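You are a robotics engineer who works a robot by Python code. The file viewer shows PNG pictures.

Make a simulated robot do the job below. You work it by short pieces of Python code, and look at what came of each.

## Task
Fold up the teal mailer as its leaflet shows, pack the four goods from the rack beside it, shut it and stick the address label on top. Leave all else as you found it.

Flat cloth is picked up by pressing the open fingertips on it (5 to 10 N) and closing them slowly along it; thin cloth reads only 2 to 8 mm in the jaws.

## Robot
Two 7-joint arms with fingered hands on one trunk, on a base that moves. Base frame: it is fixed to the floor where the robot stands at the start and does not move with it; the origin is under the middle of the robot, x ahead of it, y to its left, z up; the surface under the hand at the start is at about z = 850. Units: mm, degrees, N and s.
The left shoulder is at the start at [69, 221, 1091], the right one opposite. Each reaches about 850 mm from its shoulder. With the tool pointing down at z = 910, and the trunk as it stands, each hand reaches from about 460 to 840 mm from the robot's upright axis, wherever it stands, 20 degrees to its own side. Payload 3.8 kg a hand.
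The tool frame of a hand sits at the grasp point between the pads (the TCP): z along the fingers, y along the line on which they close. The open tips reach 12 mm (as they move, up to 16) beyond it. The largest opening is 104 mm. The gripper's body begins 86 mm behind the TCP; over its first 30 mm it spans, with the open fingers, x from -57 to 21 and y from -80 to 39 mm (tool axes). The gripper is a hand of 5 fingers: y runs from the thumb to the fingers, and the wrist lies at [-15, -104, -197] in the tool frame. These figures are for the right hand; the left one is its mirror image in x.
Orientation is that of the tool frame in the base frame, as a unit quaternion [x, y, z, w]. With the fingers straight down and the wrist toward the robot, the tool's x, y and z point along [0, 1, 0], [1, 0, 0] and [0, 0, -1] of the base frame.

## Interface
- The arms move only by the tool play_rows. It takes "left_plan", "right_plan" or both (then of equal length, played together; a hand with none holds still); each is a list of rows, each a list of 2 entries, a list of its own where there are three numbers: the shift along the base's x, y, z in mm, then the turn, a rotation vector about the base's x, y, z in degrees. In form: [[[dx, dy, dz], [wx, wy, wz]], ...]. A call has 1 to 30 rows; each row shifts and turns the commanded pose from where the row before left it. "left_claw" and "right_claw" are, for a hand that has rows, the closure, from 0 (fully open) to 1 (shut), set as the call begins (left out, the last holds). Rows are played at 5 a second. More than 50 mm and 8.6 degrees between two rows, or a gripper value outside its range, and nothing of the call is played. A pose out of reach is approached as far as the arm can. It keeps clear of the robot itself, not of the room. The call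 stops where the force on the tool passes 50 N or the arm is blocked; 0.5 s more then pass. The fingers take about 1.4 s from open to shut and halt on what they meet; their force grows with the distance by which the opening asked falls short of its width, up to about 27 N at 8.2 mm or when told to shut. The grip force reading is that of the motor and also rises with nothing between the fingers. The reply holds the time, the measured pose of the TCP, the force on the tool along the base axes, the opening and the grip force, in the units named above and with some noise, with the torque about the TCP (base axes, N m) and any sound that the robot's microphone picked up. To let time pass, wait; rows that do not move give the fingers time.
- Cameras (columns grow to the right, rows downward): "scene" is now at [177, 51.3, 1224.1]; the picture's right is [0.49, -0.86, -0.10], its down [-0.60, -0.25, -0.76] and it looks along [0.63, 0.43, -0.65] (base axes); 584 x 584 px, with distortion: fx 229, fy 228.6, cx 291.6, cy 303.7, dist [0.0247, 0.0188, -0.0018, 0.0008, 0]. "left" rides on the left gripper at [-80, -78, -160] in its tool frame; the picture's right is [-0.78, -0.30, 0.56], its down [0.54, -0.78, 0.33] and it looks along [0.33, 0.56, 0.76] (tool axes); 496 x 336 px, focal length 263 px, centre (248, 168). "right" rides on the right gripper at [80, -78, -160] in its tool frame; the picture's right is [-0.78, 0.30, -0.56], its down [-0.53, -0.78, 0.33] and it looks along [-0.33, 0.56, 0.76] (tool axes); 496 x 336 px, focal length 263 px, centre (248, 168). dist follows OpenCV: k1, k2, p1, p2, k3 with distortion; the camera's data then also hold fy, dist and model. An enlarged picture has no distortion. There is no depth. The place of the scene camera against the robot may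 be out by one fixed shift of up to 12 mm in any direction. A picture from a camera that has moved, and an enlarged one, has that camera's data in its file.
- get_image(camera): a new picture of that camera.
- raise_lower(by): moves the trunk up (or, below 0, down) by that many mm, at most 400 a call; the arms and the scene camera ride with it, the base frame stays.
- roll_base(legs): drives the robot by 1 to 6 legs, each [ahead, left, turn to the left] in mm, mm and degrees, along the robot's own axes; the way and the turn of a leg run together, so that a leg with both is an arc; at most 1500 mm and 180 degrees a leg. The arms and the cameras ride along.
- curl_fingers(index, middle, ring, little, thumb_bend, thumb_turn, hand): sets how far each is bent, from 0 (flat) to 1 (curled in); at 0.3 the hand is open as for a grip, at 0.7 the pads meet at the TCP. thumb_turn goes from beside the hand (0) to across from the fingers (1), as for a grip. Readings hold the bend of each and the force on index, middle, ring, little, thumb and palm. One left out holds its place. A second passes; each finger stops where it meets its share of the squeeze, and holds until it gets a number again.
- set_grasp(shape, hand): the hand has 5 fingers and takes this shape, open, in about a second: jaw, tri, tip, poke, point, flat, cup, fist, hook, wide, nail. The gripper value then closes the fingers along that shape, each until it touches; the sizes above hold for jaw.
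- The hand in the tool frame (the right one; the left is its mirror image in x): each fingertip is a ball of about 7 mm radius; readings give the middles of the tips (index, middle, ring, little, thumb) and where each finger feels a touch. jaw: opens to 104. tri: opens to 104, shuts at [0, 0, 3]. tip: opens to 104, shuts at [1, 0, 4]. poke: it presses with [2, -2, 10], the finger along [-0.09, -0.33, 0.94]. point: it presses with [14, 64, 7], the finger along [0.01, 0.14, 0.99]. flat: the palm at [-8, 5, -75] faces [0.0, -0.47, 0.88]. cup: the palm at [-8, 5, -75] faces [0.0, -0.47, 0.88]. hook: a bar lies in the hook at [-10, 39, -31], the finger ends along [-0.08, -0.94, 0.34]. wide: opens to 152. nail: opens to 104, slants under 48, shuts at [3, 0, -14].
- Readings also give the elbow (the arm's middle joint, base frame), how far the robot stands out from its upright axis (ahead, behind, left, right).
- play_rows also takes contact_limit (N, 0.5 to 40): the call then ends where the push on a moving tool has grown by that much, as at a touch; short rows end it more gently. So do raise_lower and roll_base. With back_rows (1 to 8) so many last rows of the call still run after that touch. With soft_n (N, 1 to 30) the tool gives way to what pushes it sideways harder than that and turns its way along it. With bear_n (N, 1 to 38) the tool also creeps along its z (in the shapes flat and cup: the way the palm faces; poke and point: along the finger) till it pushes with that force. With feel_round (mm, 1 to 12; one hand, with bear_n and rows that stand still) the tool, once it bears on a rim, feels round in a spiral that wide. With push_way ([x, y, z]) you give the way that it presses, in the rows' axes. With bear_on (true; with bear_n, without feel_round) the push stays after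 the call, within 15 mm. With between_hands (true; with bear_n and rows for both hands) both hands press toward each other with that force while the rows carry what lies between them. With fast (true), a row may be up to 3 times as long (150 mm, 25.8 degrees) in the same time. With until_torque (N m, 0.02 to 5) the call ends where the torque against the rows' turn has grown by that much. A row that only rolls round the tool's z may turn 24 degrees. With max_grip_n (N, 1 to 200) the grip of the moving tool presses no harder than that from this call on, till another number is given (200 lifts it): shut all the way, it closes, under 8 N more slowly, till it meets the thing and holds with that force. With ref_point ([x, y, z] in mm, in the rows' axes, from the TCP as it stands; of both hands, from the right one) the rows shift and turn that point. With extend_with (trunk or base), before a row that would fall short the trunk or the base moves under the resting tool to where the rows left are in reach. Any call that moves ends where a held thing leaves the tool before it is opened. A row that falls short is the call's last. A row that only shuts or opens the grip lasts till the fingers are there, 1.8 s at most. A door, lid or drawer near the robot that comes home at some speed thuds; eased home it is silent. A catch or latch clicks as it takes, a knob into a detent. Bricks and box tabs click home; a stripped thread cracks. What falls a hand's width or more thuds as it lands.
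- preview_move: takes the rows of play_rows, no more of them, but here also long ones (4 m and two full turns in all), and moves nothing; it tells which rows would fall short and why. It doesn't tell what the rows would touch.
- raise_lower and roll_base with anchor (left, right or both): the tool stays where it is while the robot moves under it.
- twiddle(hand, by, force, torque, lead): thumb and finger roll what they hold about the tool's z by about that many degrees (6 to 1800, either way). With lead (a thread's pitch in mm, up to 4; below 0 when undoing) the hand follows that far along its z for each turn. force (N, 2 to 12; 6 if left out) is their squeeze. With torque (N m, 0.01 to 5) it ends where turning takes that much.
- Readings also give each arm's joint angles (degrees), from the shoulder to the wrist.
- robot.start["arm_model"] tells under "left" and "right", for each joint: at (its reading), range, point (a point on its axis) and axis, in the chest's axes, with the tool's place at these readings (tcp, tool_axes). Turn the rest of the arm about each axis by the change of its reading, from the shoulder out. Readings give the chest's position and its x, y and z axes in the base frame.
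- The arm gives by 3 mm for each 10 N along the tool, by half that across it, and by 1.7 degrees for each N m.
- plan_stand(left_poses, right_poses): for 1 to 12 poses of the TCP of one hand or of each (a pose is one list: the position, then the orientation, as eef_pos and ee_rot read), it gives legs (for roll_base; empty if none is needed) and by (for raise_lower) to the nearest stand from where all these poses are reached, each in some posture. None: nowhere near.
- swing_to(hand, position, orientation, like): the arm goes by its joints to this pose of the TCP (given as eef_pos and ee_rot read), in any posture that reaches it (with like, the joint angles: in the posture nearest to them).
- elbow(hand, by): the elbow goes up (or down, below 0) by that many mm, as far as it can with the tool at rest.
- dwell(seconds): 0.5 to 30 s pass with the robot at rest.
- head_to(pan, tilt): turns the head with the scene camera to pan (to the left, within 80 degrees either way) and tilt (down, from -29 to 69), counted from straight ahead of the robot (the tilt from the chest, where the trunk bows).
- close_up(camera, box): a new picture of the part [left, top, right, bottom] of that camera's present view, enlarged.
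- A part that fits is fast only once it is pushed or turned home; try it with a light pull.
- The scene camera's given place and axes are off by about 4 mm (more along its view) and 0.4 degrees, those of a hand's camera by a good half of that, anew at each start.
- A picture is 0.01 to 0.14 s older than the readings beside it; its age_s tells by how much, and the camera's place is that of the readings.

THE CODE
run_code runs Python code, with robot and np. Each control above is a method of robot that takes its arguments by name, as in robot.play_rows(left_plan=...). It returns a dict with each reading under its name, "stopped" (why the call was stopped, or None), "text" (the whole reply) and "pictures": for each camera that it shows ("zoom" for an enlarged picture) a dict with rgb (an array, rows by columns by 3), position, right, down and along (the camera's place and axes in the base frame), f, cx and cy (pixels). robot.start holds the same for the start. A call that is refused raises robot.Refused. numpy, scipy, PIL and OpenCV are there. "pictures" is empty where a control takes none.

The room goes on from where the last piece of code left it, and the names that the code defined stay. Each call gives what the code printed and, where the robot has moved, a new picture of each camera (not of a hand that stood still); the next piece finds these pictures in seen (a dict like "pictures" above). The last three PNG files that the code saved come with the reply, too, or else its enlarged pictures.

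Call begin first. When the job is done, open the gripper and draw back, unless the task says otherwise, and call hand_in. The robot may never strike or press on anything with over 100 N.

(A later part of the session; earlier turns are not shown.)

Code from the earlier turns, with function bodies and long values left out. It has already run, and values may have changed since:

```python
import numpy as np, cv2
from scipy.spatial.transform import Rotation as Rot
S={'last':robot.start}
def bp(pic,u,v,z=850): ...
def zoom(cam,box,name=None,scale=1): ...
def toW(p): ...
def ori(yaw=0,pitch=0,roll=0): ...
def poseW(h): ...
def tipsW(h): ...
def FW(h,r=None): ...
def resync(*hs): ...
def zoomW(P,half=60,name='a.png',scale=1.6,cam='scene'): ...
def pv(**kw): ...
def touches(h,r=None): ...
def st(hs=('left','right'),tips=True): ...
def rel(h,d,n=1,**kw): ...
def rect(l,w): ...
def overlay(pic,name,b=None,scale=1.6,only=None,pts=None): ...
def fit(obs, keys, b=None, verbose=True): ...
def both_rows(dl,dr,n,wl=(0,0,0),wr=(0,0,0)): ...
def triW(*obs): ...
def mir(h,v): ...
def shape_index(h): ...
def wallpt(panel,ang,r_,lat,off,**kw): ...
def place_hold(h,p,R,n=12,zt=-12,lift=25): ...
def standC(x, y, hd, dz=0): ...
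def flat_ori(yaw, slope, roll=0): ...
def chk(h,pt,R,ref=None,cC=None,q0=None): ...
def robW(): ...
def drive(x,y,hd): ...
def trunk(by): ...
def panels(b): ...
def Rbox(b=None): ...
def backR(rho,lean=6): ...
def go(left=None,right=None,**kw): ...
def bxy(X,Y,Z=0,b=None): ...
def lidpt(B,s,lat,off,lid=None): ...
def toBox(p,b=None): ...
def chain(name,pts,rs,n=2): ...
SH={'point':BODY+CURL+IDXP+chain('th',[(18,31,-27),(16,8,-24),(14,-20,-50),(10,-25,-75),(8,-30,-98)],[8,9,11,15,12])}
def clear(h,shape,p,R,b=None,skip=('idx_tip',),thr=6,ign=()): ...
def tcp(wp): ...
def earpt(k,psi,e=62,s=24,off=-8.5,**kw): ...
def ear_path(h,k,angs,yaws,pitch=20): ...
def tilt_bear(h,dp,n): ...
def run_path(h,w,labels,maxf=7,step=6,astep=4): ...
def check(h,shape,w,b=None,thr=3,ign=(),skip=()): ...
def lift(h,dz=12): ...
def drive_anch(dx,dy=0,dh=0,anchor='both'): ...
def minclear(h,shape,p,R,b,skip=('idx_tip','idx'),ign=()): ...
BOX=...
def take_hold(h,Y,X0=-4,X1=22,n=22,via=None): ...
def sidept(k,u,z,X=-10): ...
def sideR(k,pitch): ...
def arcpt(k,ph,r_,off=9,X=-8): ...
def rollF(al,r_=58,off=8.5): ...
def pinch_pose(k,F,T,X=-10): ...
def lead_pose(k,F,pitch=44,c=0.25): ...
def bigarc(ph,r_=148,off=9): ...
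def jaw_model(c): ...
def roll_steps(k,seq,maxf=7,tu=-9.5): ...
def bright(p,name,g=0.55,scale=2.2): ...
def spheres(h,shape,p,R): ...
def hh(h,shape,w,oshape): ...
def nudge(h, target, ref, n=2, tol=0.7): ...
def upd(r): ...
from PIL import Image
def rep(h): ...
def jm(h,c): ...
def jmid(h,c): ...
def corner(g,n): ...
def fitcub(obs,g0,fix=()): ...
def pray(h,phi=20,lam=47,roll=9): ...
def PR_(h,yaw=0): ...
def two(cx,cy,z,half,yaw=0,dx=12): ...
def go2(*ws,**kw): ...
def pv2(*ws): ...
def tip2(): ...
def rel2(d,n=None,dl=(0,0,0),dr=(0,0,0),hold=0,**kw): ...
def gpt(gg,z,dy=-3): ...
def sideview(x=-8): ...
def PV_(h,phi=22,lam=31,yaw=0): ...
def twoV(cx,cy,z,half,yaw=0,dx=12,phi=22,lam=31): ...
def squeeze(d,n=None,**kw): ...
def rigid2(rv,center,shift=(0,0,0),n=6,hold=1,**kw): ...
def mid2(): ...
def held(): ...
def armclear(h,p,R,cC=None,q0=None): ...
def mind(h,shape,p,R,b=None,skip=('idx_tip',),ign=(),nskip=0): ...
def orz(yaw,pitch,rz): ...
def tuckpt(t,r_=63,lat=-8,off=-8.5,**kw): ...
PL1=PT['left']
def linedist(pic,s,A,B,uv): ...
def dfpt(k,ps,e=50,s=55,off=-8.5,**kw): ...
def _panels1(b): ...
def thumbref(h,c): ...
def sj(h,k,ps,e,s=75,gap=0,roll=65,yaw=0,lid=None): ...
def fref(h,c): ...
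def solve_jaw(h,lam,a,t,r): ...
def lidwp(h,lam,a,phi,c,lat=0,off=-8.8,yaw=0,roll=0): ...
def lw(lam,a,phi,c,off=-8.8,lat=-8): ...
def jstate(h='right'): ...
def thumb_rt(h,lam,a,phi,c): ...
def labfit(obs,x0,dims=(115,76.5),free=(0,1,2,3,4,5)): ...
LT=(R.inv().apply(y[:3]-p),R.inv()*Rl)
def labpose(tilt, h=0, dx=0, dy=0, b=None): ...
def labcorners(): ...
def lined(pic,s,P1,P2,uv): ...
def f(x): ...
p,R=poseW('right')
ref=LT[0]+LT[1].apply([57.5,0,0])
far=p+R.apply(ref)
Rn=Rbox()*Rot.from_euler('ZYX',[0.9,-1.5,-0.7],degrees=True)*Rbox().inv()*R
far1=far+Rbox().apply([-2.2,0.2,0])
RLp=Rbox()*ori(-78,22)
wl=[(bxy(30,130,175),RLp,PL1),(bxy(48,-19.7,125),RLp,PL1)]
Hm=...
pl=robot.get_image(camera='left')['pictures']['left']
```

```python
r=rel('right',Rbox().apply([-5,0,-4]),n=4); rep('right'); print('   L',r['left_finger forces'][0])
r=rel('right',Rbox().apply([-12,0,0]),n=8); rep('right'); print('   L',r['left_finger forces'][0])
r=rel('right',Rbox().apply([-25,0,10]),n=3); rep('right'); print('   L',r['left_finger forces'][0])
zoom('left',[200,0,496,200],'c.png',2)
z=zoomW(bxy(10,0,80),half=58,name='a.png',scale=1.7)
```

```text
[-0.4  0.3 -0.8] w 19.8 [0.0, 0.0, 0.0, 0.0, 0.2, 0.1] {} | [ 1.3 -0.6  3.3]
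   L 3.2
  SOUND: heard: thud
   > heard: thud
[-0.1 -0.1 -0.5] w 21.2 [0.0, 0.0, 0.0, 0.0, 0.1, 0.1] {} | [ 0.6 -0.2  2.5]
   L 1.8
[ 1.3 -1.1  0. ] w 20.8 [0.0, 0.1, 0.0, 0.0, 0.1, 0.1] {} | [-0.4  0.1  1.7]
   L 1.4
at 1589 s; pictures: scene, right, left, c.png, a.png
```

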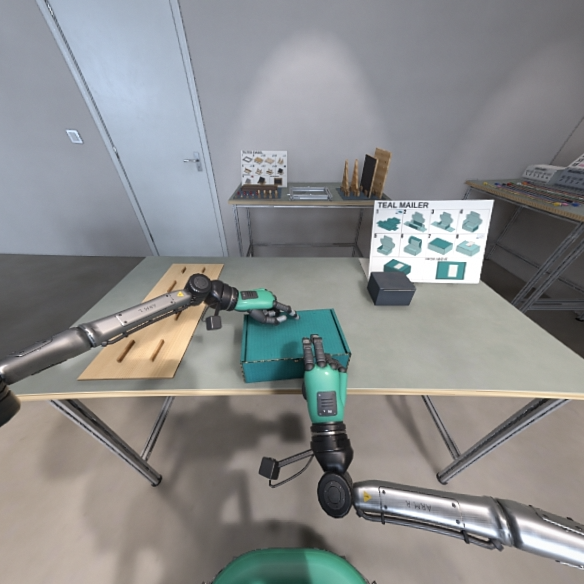

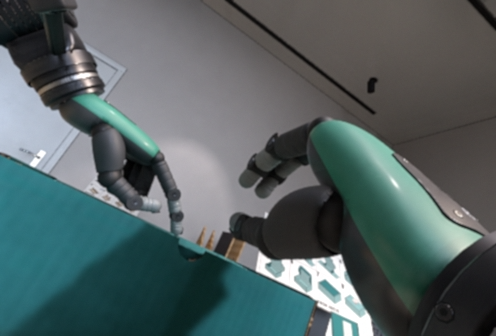

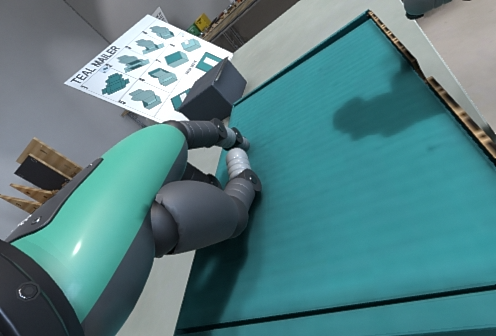

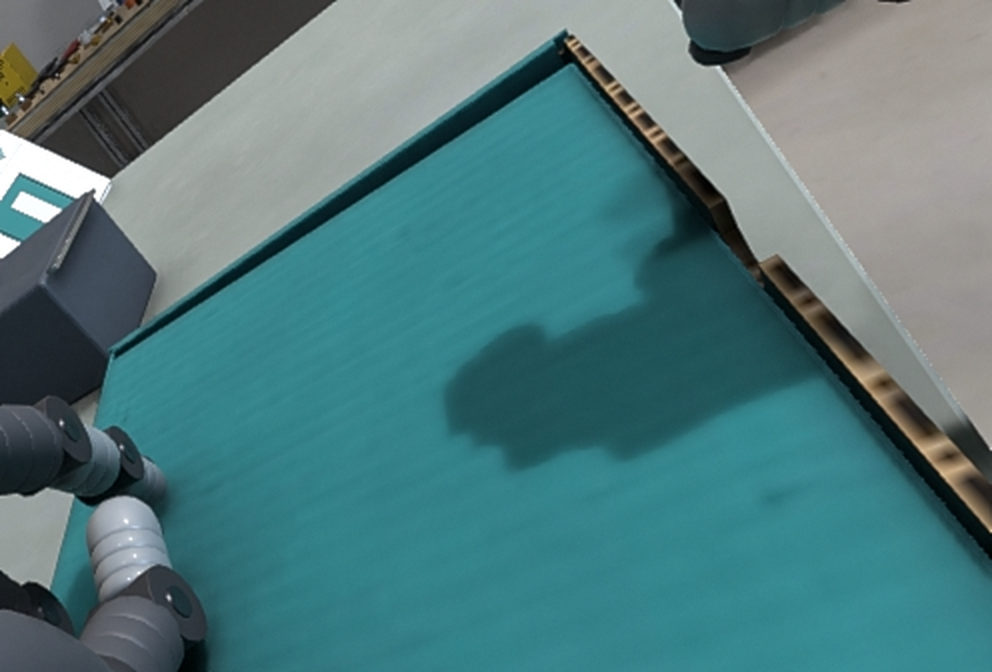

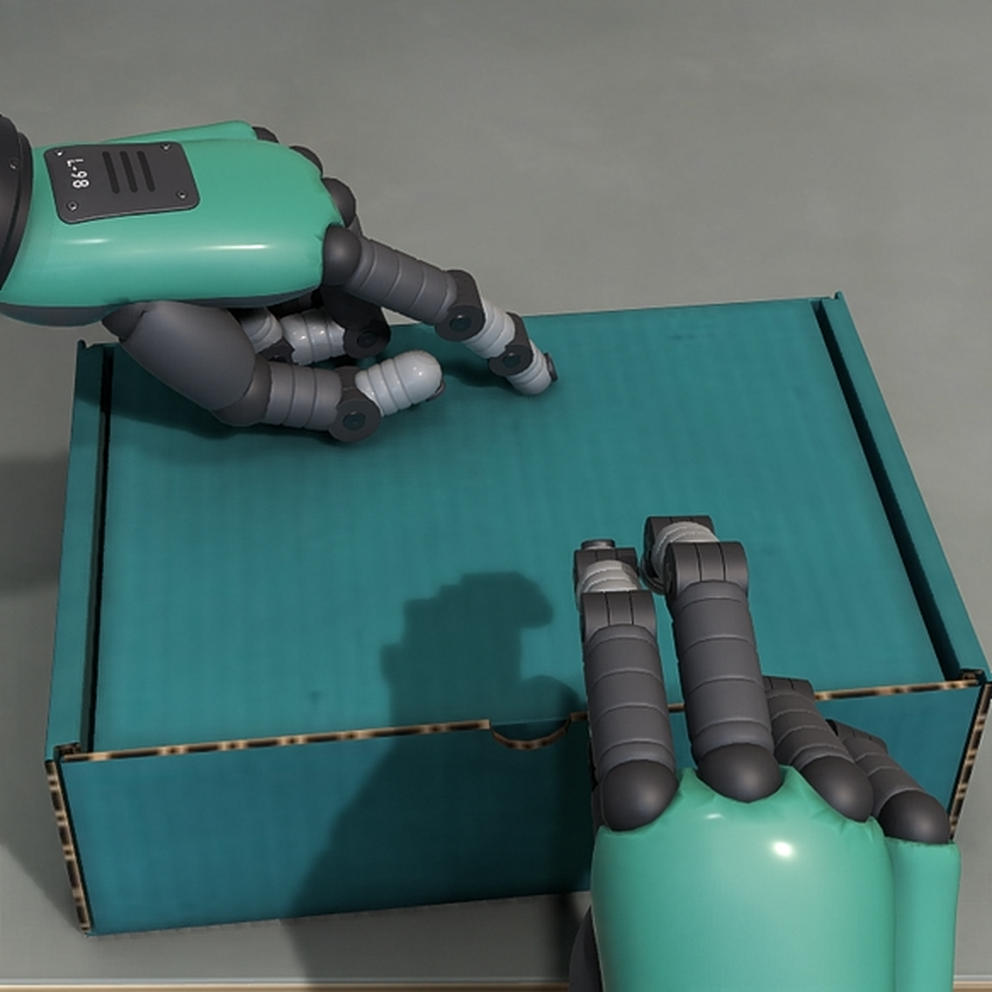

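```python
p,R=poseW('left'); go(left=[(p+[0,0,30],R),(p+[-40,190,120],R)],step=20)
p,R=poseW('right'); w=[(p+[10,-10,40],R),(np.array([-110,-260,200.]),ori(0,50))]
if pv(right=w): go(right=w,step=25)
ims=[]
for pan,tilt in [(0,30),(0,65)]:
    upd(robot.head_to(pan=pan,tilt=tilt)); pic=robot.get_image(camera='scene')['pictures']['scene']
    Image.fromarray(pic['rgb']).resize((1100,1100),Image.LANCZOS).save('s%d.png'%tilt)
upd(robot.head_to(pan=0,tilt=35))
z=zoomW(bxy(60,0,40),half=110,name='a.png',scale=1.7)
```

```text
PV 7 rows: every row is in reach
at 1599 s; pictures: scene, right, left, s30.png, s65.png, a.png
```

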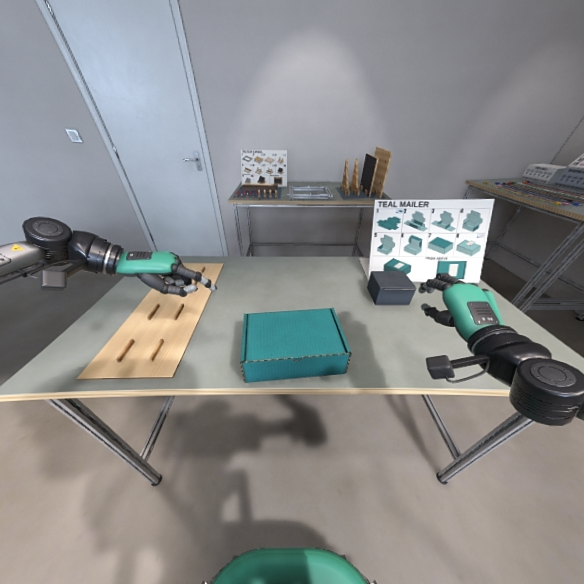

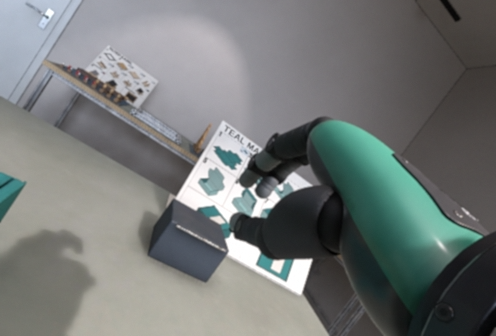

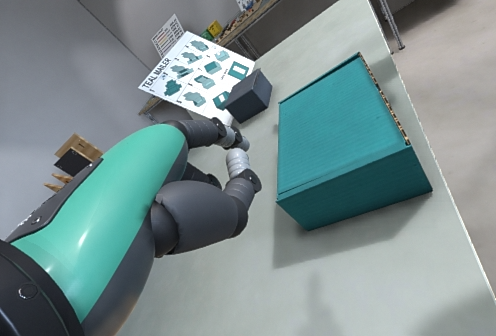

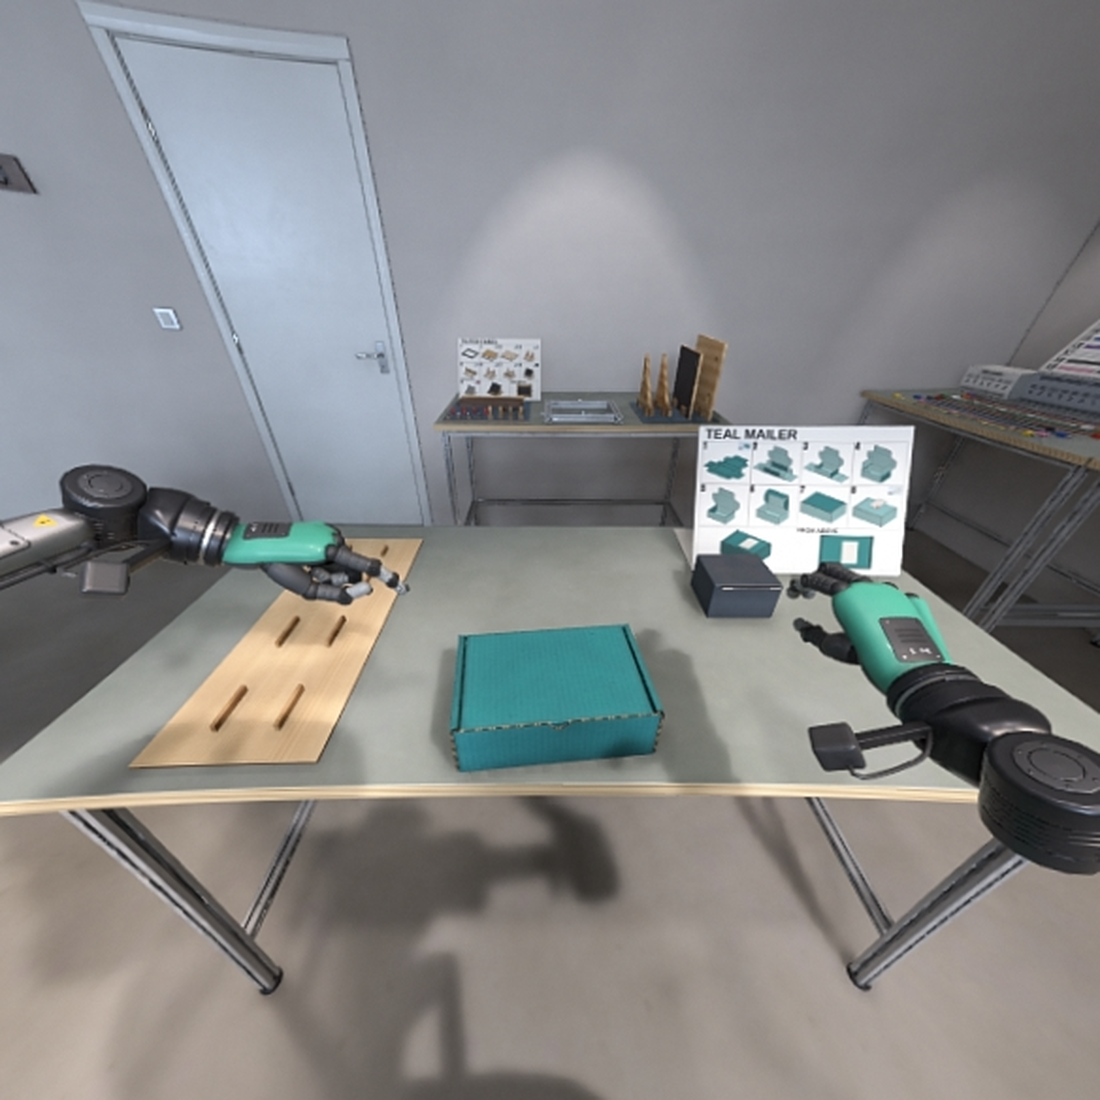

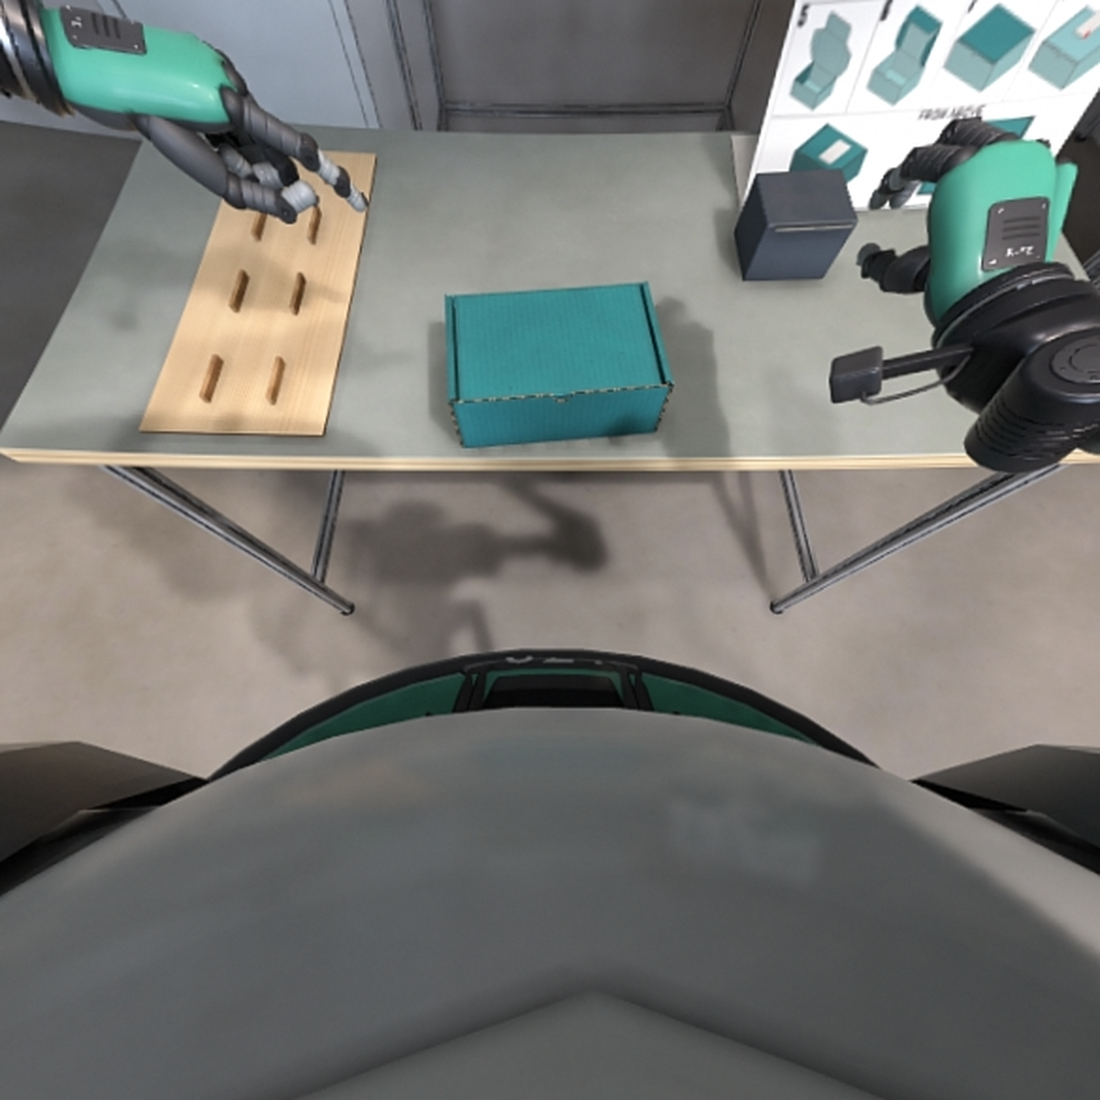

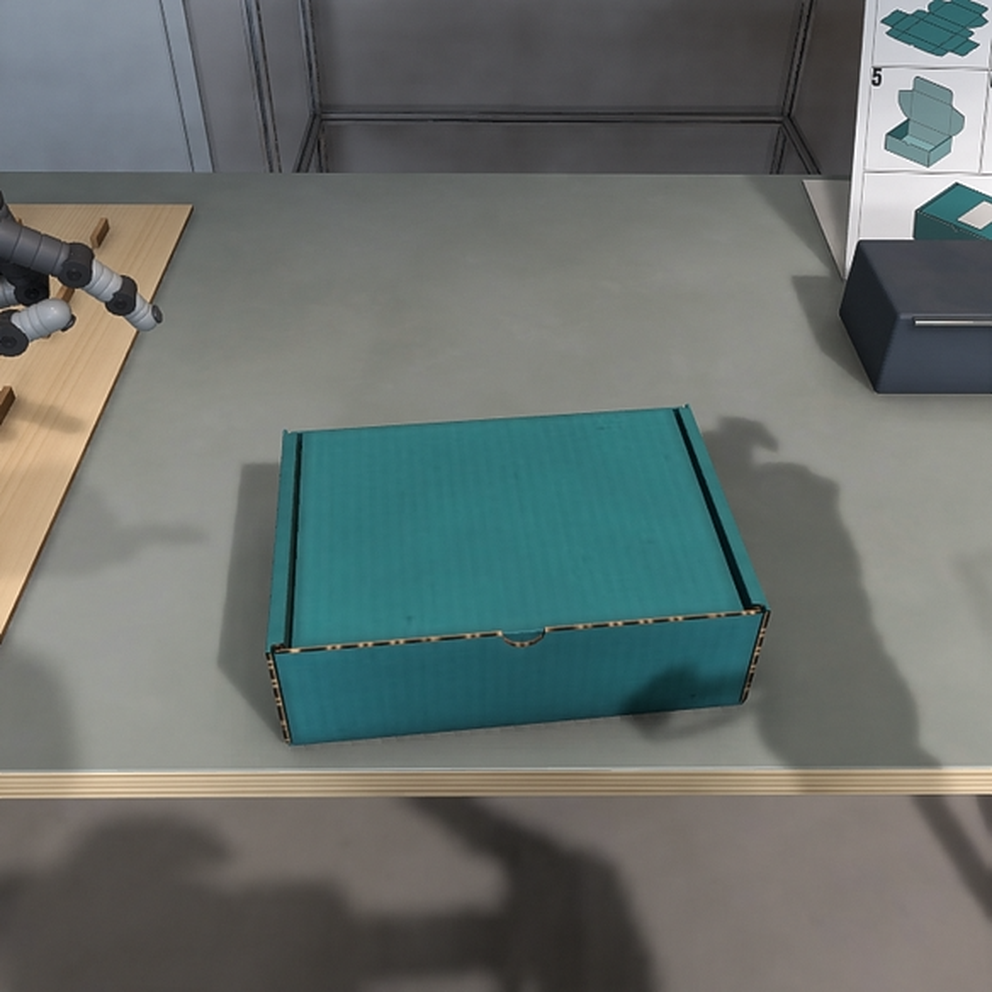

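```python
for pan in (80,-80):
    upd(robot.head_to(pan=pan,tilt=35)); pic=robot.get_image(camera='scene')['pictures']['scene']
    Image.fromarray(pic['rgb']).resize((1000,1000),Image.LANCZOS).save('p%d.png'%pan)
upd(robot.head_to(pan=0,tilt=35))
print(S['last']['text'][-900:])
```

```text
.3, 62.9, -63.3, 83.0, -48.8, 62.0, 112.3]
left_elbow: [14.8, 862.1, 1168.4]
right_eef_pos: [440.1, 161.2, 1050.9]
right_ee_rot: [0.59, 0.686, 0.323, 0.279]
right_wrist_force: [0.8, 0.5, -0.4]
right_moment: [-0.03, 0.03, 0.02]
right_grip_width: 20.8
right_gripper_force: 0.1
right_shape: fingers
right_bend: [0.52, 0.52, 1.0, 1.0, 0.75, 1.0]
right_finger forces: [0.0, 0.1, 0.1, 0.0, 0.0, 0.1]
right_fingertips: [[6.0, 29.6, 4.2], [-10.6, 31.2, 4.1], [-24.6, -3.9, -65.3], [-36.0, -6.4, -69.7], [-0.1, -5.7, 3.6]]
right_joint angles: [46.8, 89.6, -69.2, 135.4, -31.9, -50.0, 111.4]
right_elbow: [35.9, -130.0, 1207.0]
trunk travel left (down, up): [-296.0, 160.0]
robot x, y, heading: [-94.9, 370.3, 8.2]
stands out: [595.0, 392.0, 536.0, 580.0]
chest position: [-105.3, 368.2, 1223.8]
chest axes: [[0.9875, 0.141, -0.0701], [-0.1414, 0.99, 0.0], [0.0694, 0.0099, 0.9975]]
head pan, tilt: [0.0, 35.0]
at 1606 s; pictures: scene, p80.png, p-80.png
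```

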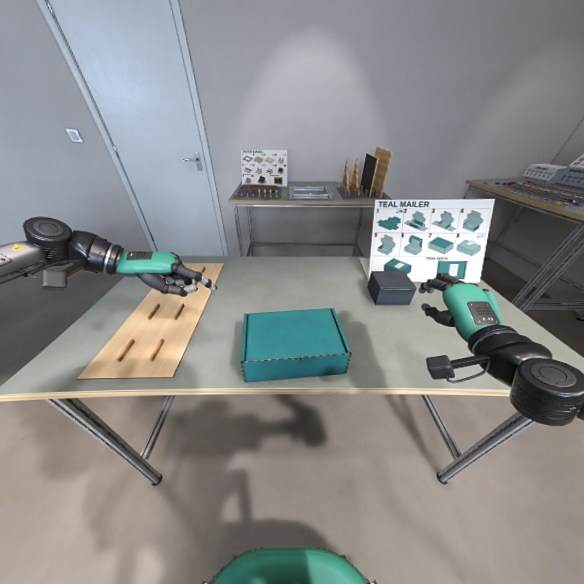

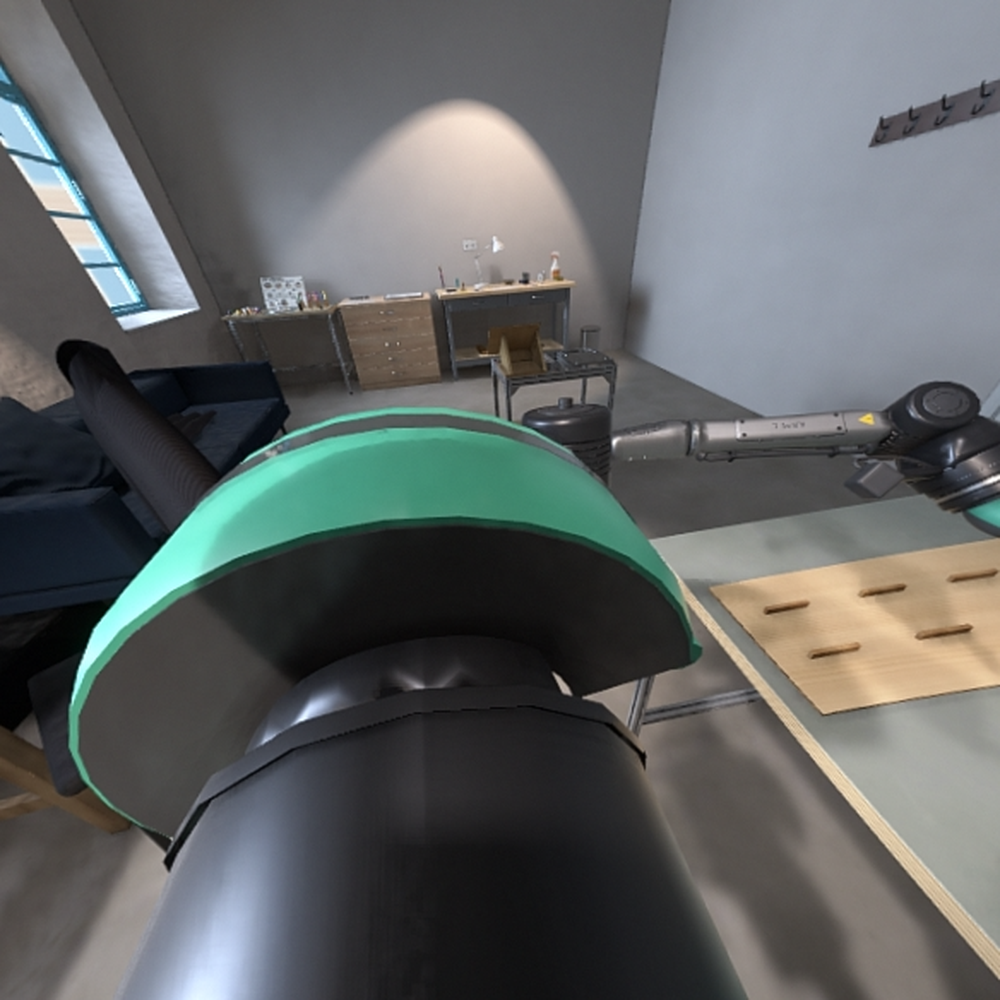

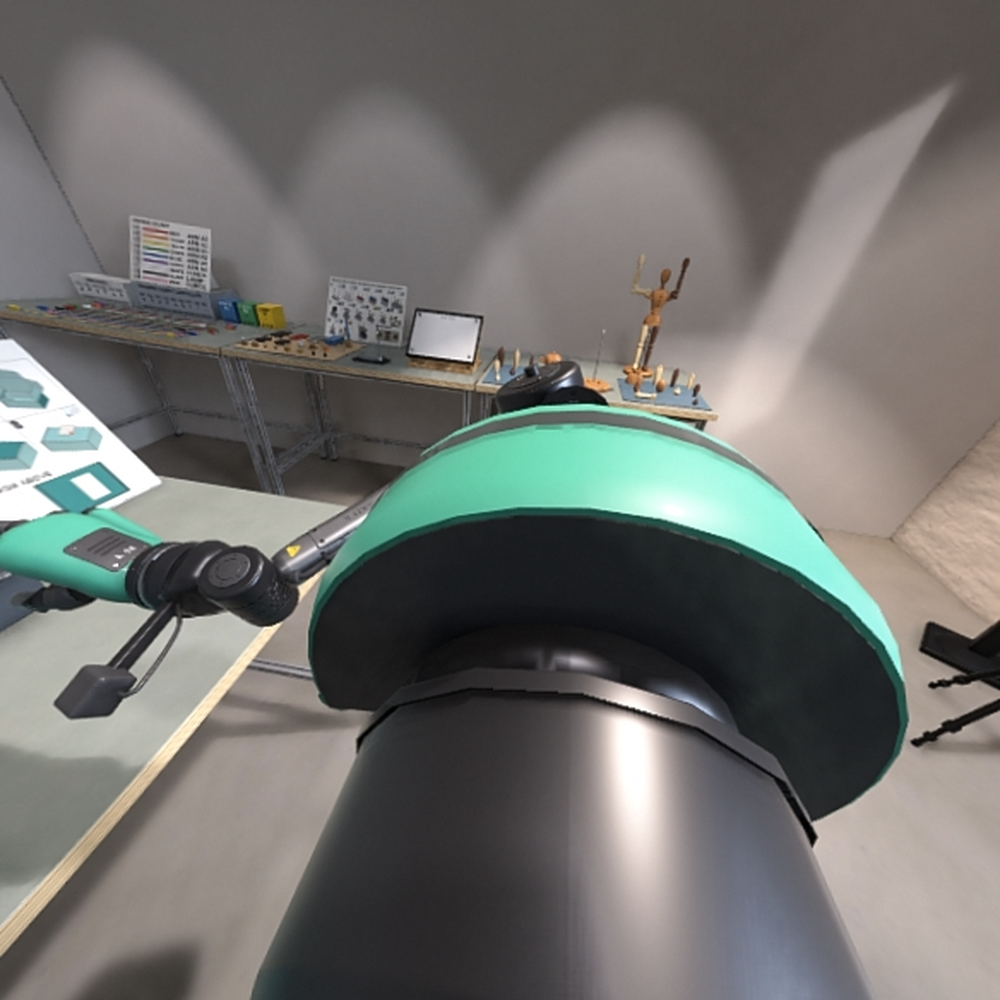

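```python
upd(robot.set_grasp(shape='fist',hand='right'))
w=[(np.array([-150,-480,170.]),ori(0,40)),(np.array([-290,-560,60.]),ori(10,25)),(np.array([-290,-480,-230.]),ori(25,15))]
for wp in w: print(chk('right',*wp))
if pv(right=w):
    r=go(right=w,step=30); st('right',tips=False); print(toW(r['right_elbow']))
    ims=[]
    for yaw,pit in [(25,15),(50,20)]:
        go(right=(np.array([-290,-480,-230.]),ori(yaw,pit)))
        pic=robot.get_image(camera='right')['pictures']['right']
        pts=[np.array([X,Y,-850.]) for X in (-180,480,1200) for Y in(-690,0,690)]
        overlay(pic,'u%d.png'%yaw,scale=2.2,only=['base'],pts=pts)
```

```text
[-3, 21, 46, 113, 64, -55, -35] e=0 elbow [-594. -322.  105.] wrist [-357. -495.  254.]
[-9, 22, 64, 96, 78, -79, -62] e=0 elbow [-631. -334.  115.] wrist [-463. -606.  195.]
[21, 63, -83, 49, 36, 43, 34] e=0 elbow [-535. -446.  222.] wrist [-421. -558.  -66.]
PV 17 rows: every row is in reach
   > right hand out of reach, approached as far as the arm can: row 22 (row 22: joint 2, 3 at its end (1 is at the shoulder); short by 4.0 mm and 0.0 degrees)
  !! off target right 112.5 6.7
t 1613.6 
  right p [-292.3 -507.7 -121. ] ypr [19.8 19.1 -0.2] F [ 0.8 -0.5  0.5] w 0.0 ff [0.0, 0.0, 0.0, 0.0, 0.1, 0.1] q [156, 146, -147, 75, -75, 53, 92]
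[-668.8 -375.   154. ]
   > right hand out of reach, approached as far as the arm can: row 1 (row 1: joint 2, 3 at its end (1 is at the shoulder); short by 27.0 mm and 1.0 degrees)
  !! off target right 111.2 6.6
   > right hand out of reach, approached as far as the arm can: row 1 (row 1: joint 2, 3 at its end (1 is at the shoulder); short by 19.0 mm and 5.0 degrees)
  !! off target right 108.8 29.0
at 1614 s; pictures: scene, right, u25.png, u50.png
```

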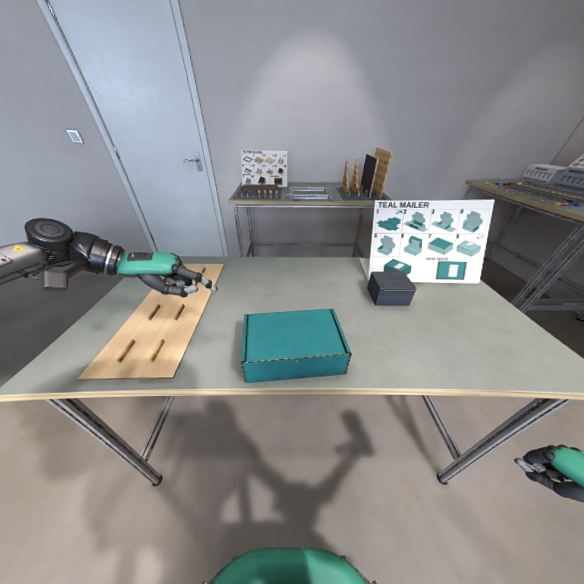

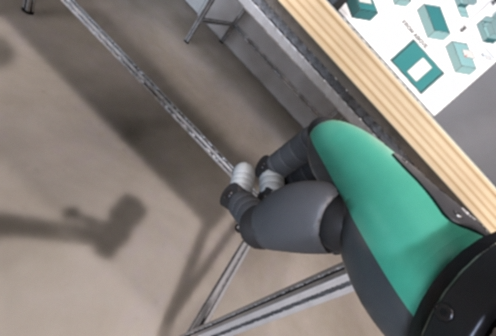

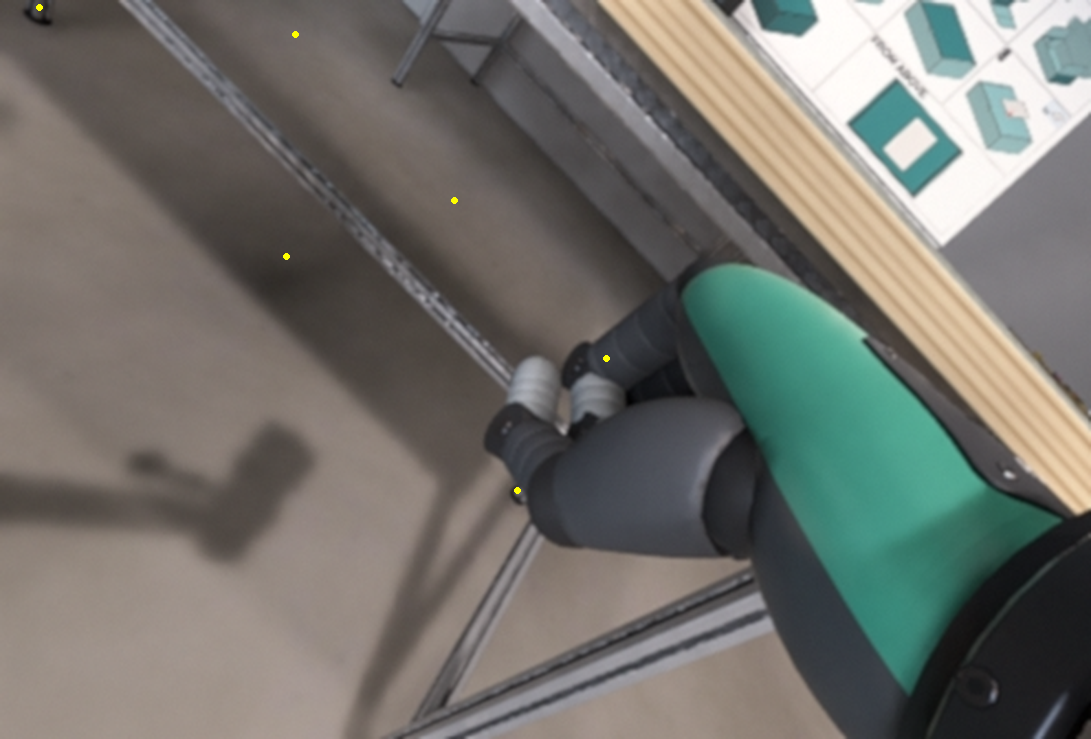

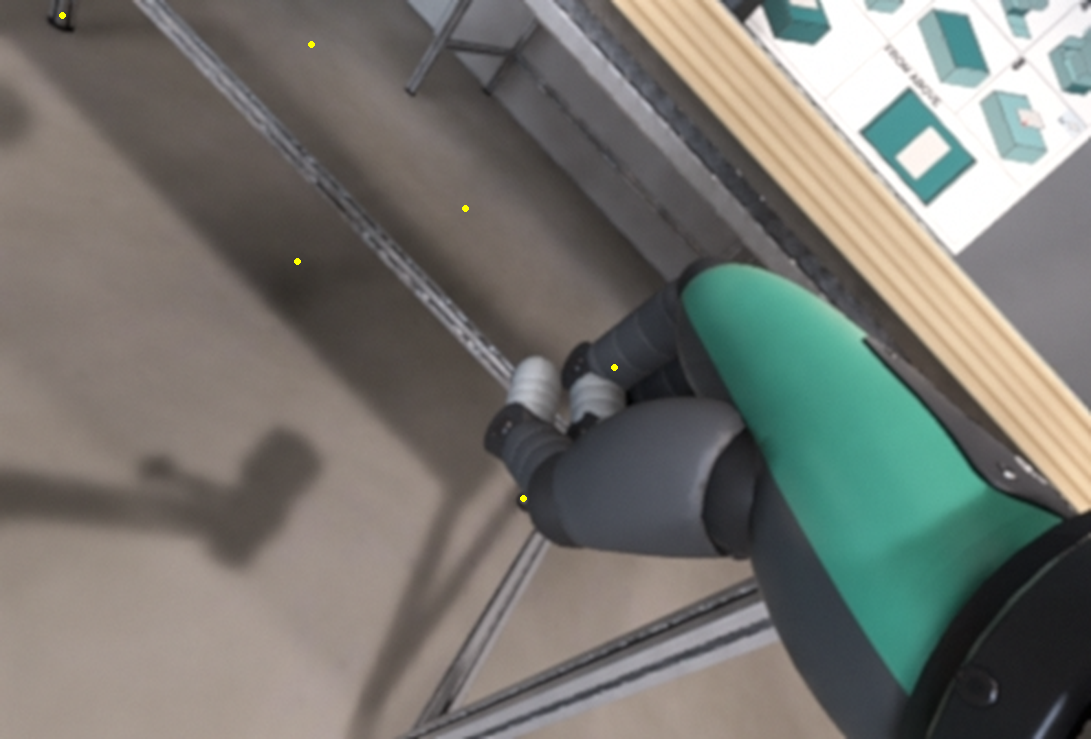

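```python
resync()
w=[(np.array([-292,-560,60.]),ori(10,25)),(np.array([-200,-520,190.]),ori(0,40)),(np.array([-60,-420,230.]),ori(0,45))]
if pv(right=w): r=go(right=w,step=25)
st('right',tips=False)
z=zoomW(bxy(0,-10,80),half=48,name='a.png',scale=1.8)
```

```text
PV 13 rows: every row is in reach
t 1619.5 
  right p [ -60.7 -419.6  229.7] ypr [-0.5 45.   0.7] F [ 0.   0.1 -0.5] w 0.0 ff [0.0, 0.0, 0.0, 0.1, 0.0, 0.0] q [61, 97, -73, 112, -27, -17, 119]
at 1619 s; pictures: scene, right, a.png
```

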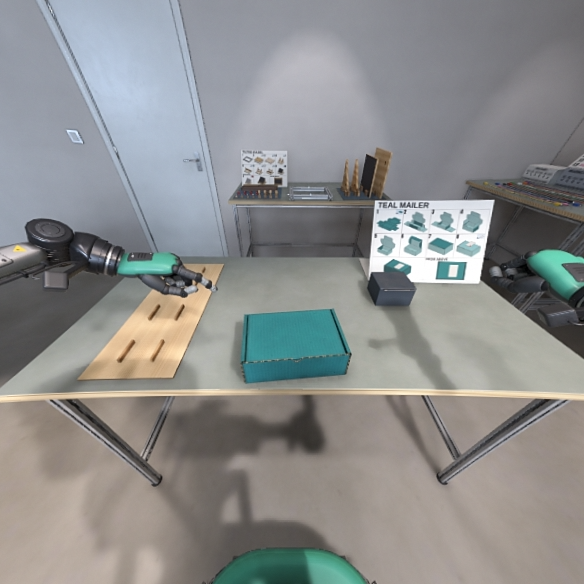

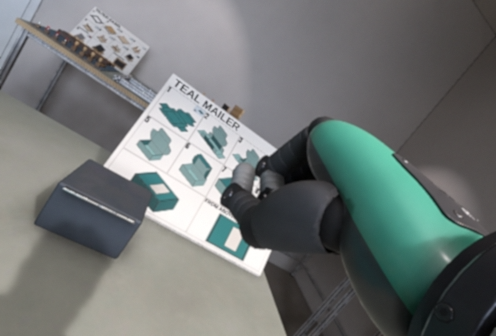

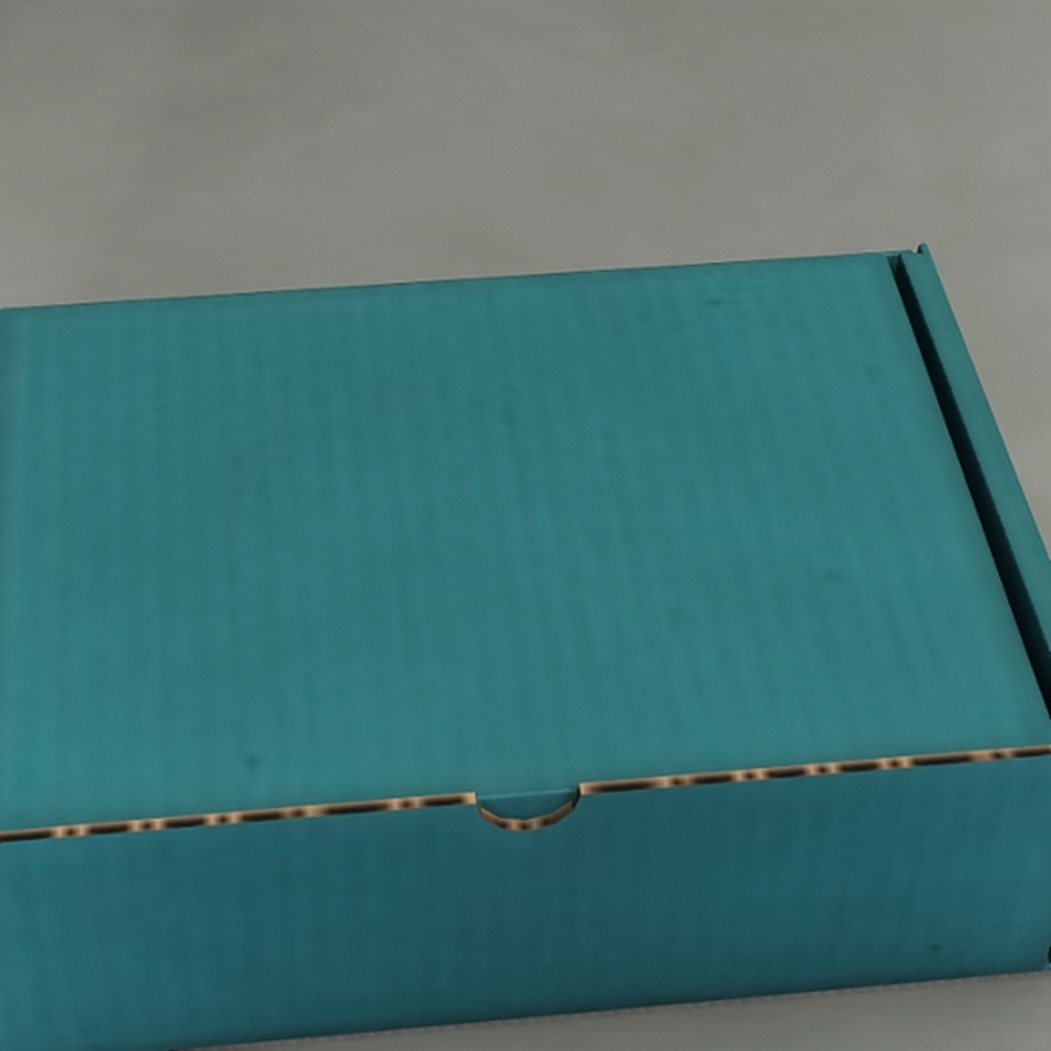

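```python
upd(robot.set_grasp(shape='jaw',hand='right'))
drive(-528,-10,0)
BOX.update(x=-77.5)
def thwp(X,Z,pitch,c,Y=0): return (bxy(X,Y,Z),Rbox()*ori(0,pitch),thumbref('right',c))
RBk=Rbox()*ori(-101,22)
wb=[(bxy(118,150,150),RBk,PL1),(bxy(118,3,110),RBk,PL1),(bxy(103,3,71),RBk,PL1)]
CT=0.25
wr=[(np.array([-90,-120,230.]),ori(5,55)),thwp(-112,100,60,CT),thwp(-100,78,60,CT)]
check('left','point',wb,thr=8); SH['j25']=jaw_model(CT); check('right','j25',wr,thr=8)
ok1=pv(left=wb); ok2=pv(right=wr+[thwp(-88,78,60,CT),thwp(-80,130,55,CT)])
if ok1: go(left=wb,step=20)
if ok2: go(right=wr,right_claw=CT,step=20)
st(tips=False); print(toBox(tipsW('left')[0]),toBox(tipsW('right')[4]))
pr=robot.get_image(camera='right')['pictures']['right']; overlay(pr,'c.png',scale=2,only=['F','lid','L'])
```

```text
robot [-524.1   -9.9   -0. ]
CHK 23 {}
CHK 48 {}
PV 8 rows: every row is in reach
PV 16 rows: right hand would fall short: row 6, 7, 8, 9, 10 (row 6: joint 4 at its end (1 is at the shoulder); short by 28.0 mm and 1.0 degrees; another posture of the arm reaches the last pose; with extend_with the robot looks for a place from which the rows are in reach)
t 1625.6 
  left p [43.6 90.7 47.3] ypr [-95.3  22.   -0.2] F [-0.1  0.5 -0.1] w 96.0 ff [0.0, 0.0, 0.1, 0.0, 0.0, 0.0] q [69, 25, -70, 41, -51, 77, 85]
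  right p [  24.9 -452.5  230.2] ypr [-0.3 44.8  0.5] F [-0.4  1.  -0.3] w 103.0 ff [0.1, 0.0, 0.0, 0.1, 0.0, 0.2] q [61, 97, -73, 112, -26, -17, 118]
[103.5   6.   69.9] [  12.6 -474.7  186.4]
at 1626 s; pictures: scene, right, left, c.png
```

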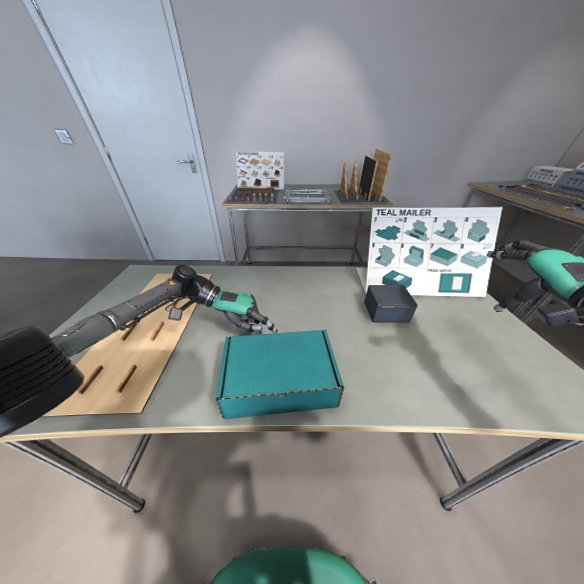

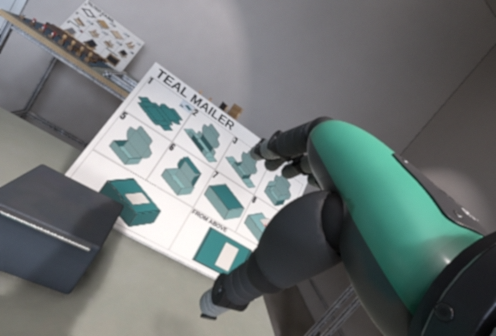

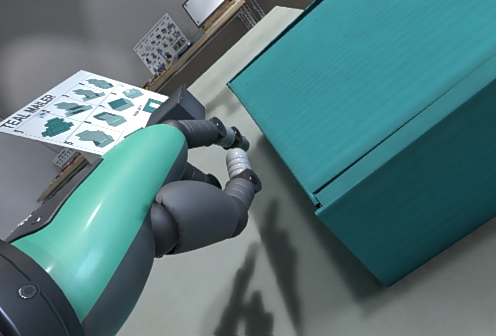

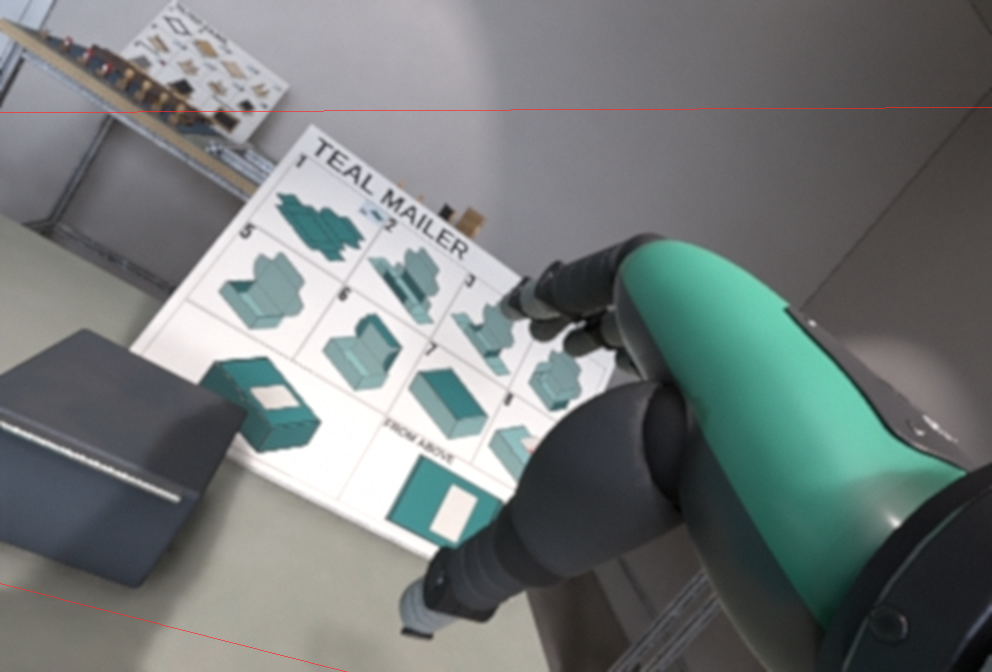

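```python
wr=[(np.array([0,-200,170.]),ori(0,55)),(np.array([-70,-60,165.]),ori(3,58)),thwp(-108,105,60,CT),thwp(-100,78,60,CT)]
check('right','j25',wr,thr=8)
ok2=pv(right=wr+[thwp(-88,78,60,CT),thwp(-80,125,55,CT)])
if ok2: go(right=wr,right_claw=CT,step=20)
st(tips=False); print(toBox(tipsW('left')[0]),toBox(tipsW('right')[4]),toW(S['last']['right_elbow']))
pr=robot.get_image(camera='right')['pictures']['right']; overlay(pr,'c.png',scale=2,only=['F','lid','L'])
```

```text
CHK 49 {}
PV 17 rows: every row is in reach
t 1632.6 
  left p [43.1 90.6 47.8] ypr [-95.3  22.   -0.2] F [0.6 0.2 0.3] w 96.0 ff [0.0, 0.0, 0.0, 0.0, 0.1, 0.0] q [69, 25, -70, 41, -51, 77, 85]
  right p [-154.5   11.1  119.8] ypr [ 6.2 60.  -0.2] F [ 0.4  0.  -1.1] w 78.5 ff [0.0, 0.0, 0.1, 0.0, 0.1, 0.1] q [40, 30, -99, 125, -65, -92, 90]
[102.9   5.9  70.4] [-97.4   0.6  77.8] [-342.2 -353.9  157.6]
at 1633 s; pictures: scene, right, c.png
```

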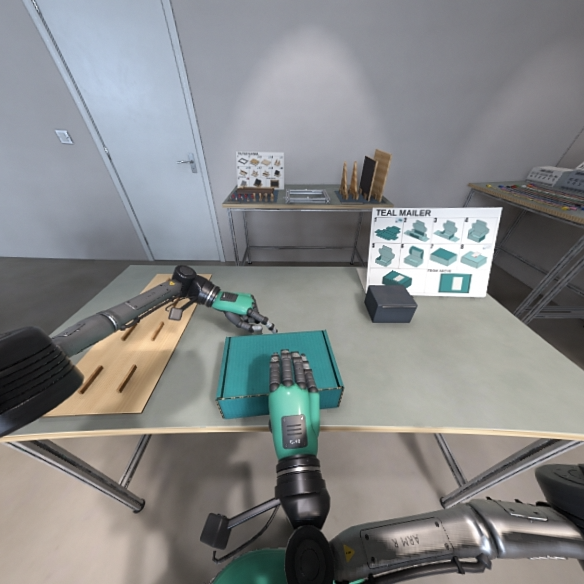

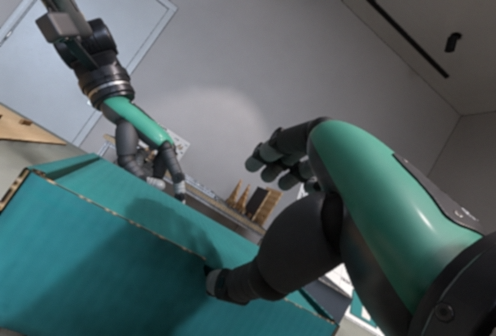

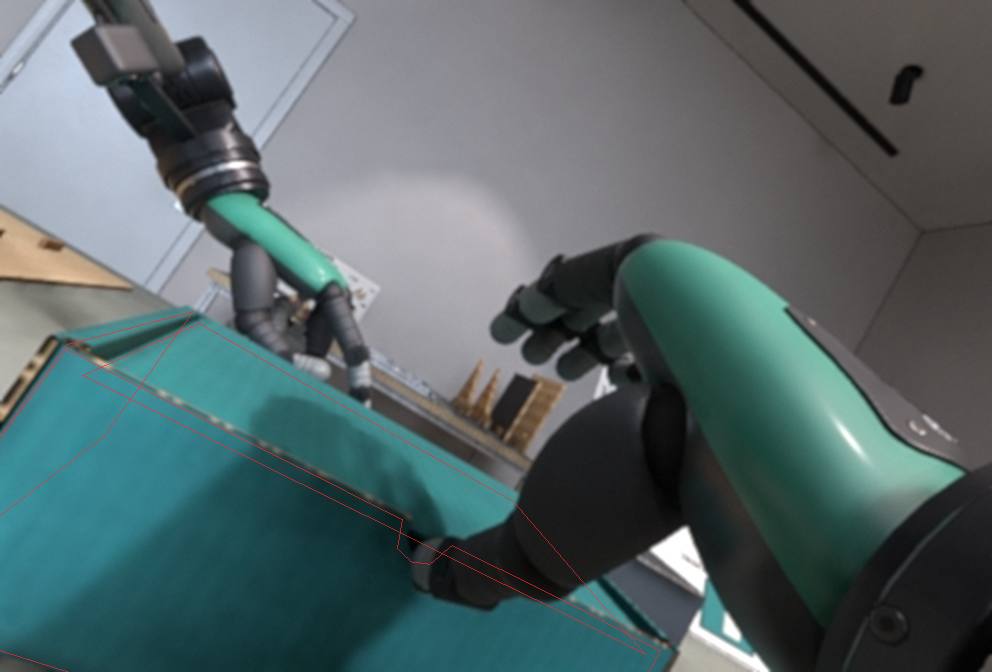

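```python
go(left=(bxy(93,3,71),RBk,PL1),step=3)
for X in np.arange(91.5,83,-1.2):
    r=go(left=(bxy(X,3,71),RBk,PL1),step=2,hold=1)
    if sum(r['left_finger forces'])>0.6: break
print('blk',X,toBox(tipsW('left')[0]).round(1),r['left_finger forces'])
for X in np.arange(-94,-78,1.3):
    r=go(right=thwp(X,78.8,60,CT),step=2,hold=1); f_=r['right_finger forces'][4]
    print(round(X,1),toBox(tipsW('right')[4]).round(1),f_,{k:toBox(v).round(1).tolist() for k,v in touches('right').items()},r['left_finger forces'][0])
    if f_>4: break
XT=X
zoom('right',[140,210,300,318],'c.png',2)
```

```text
blk 87.89999999999999 [88.1  4.1 72.1] [1.6, 0.0, 0.0, 0.0, 0.0, 0.0]
-94.0 [-91.    0.3  79.4] 0.1 {} 1.7
-92.7 [-88.9   0.8  79.6] 0.1 {} 0.9
-91.4 [-89.7  -1.8  79.3] 1.0 {'thumb': [-84.5, -4.7, 74.2]} 0.1
-90.1 [-90.   -1.4  80.7] 2.7 {'thumb': [-85.1, -4.3, 74.0]} 0.0
-88.8 [-87.4   0.3  78.6] 3.5 {'thumb': [-83.7, -4.2, 72.6]} 1.1
-87.5 [-87.1   0.3  78.7] 4.5 {'thumb': [-83.5, -4.4, 72.7]} 2.1
at 1641 s; pictures: scene, right, left, c.png
```

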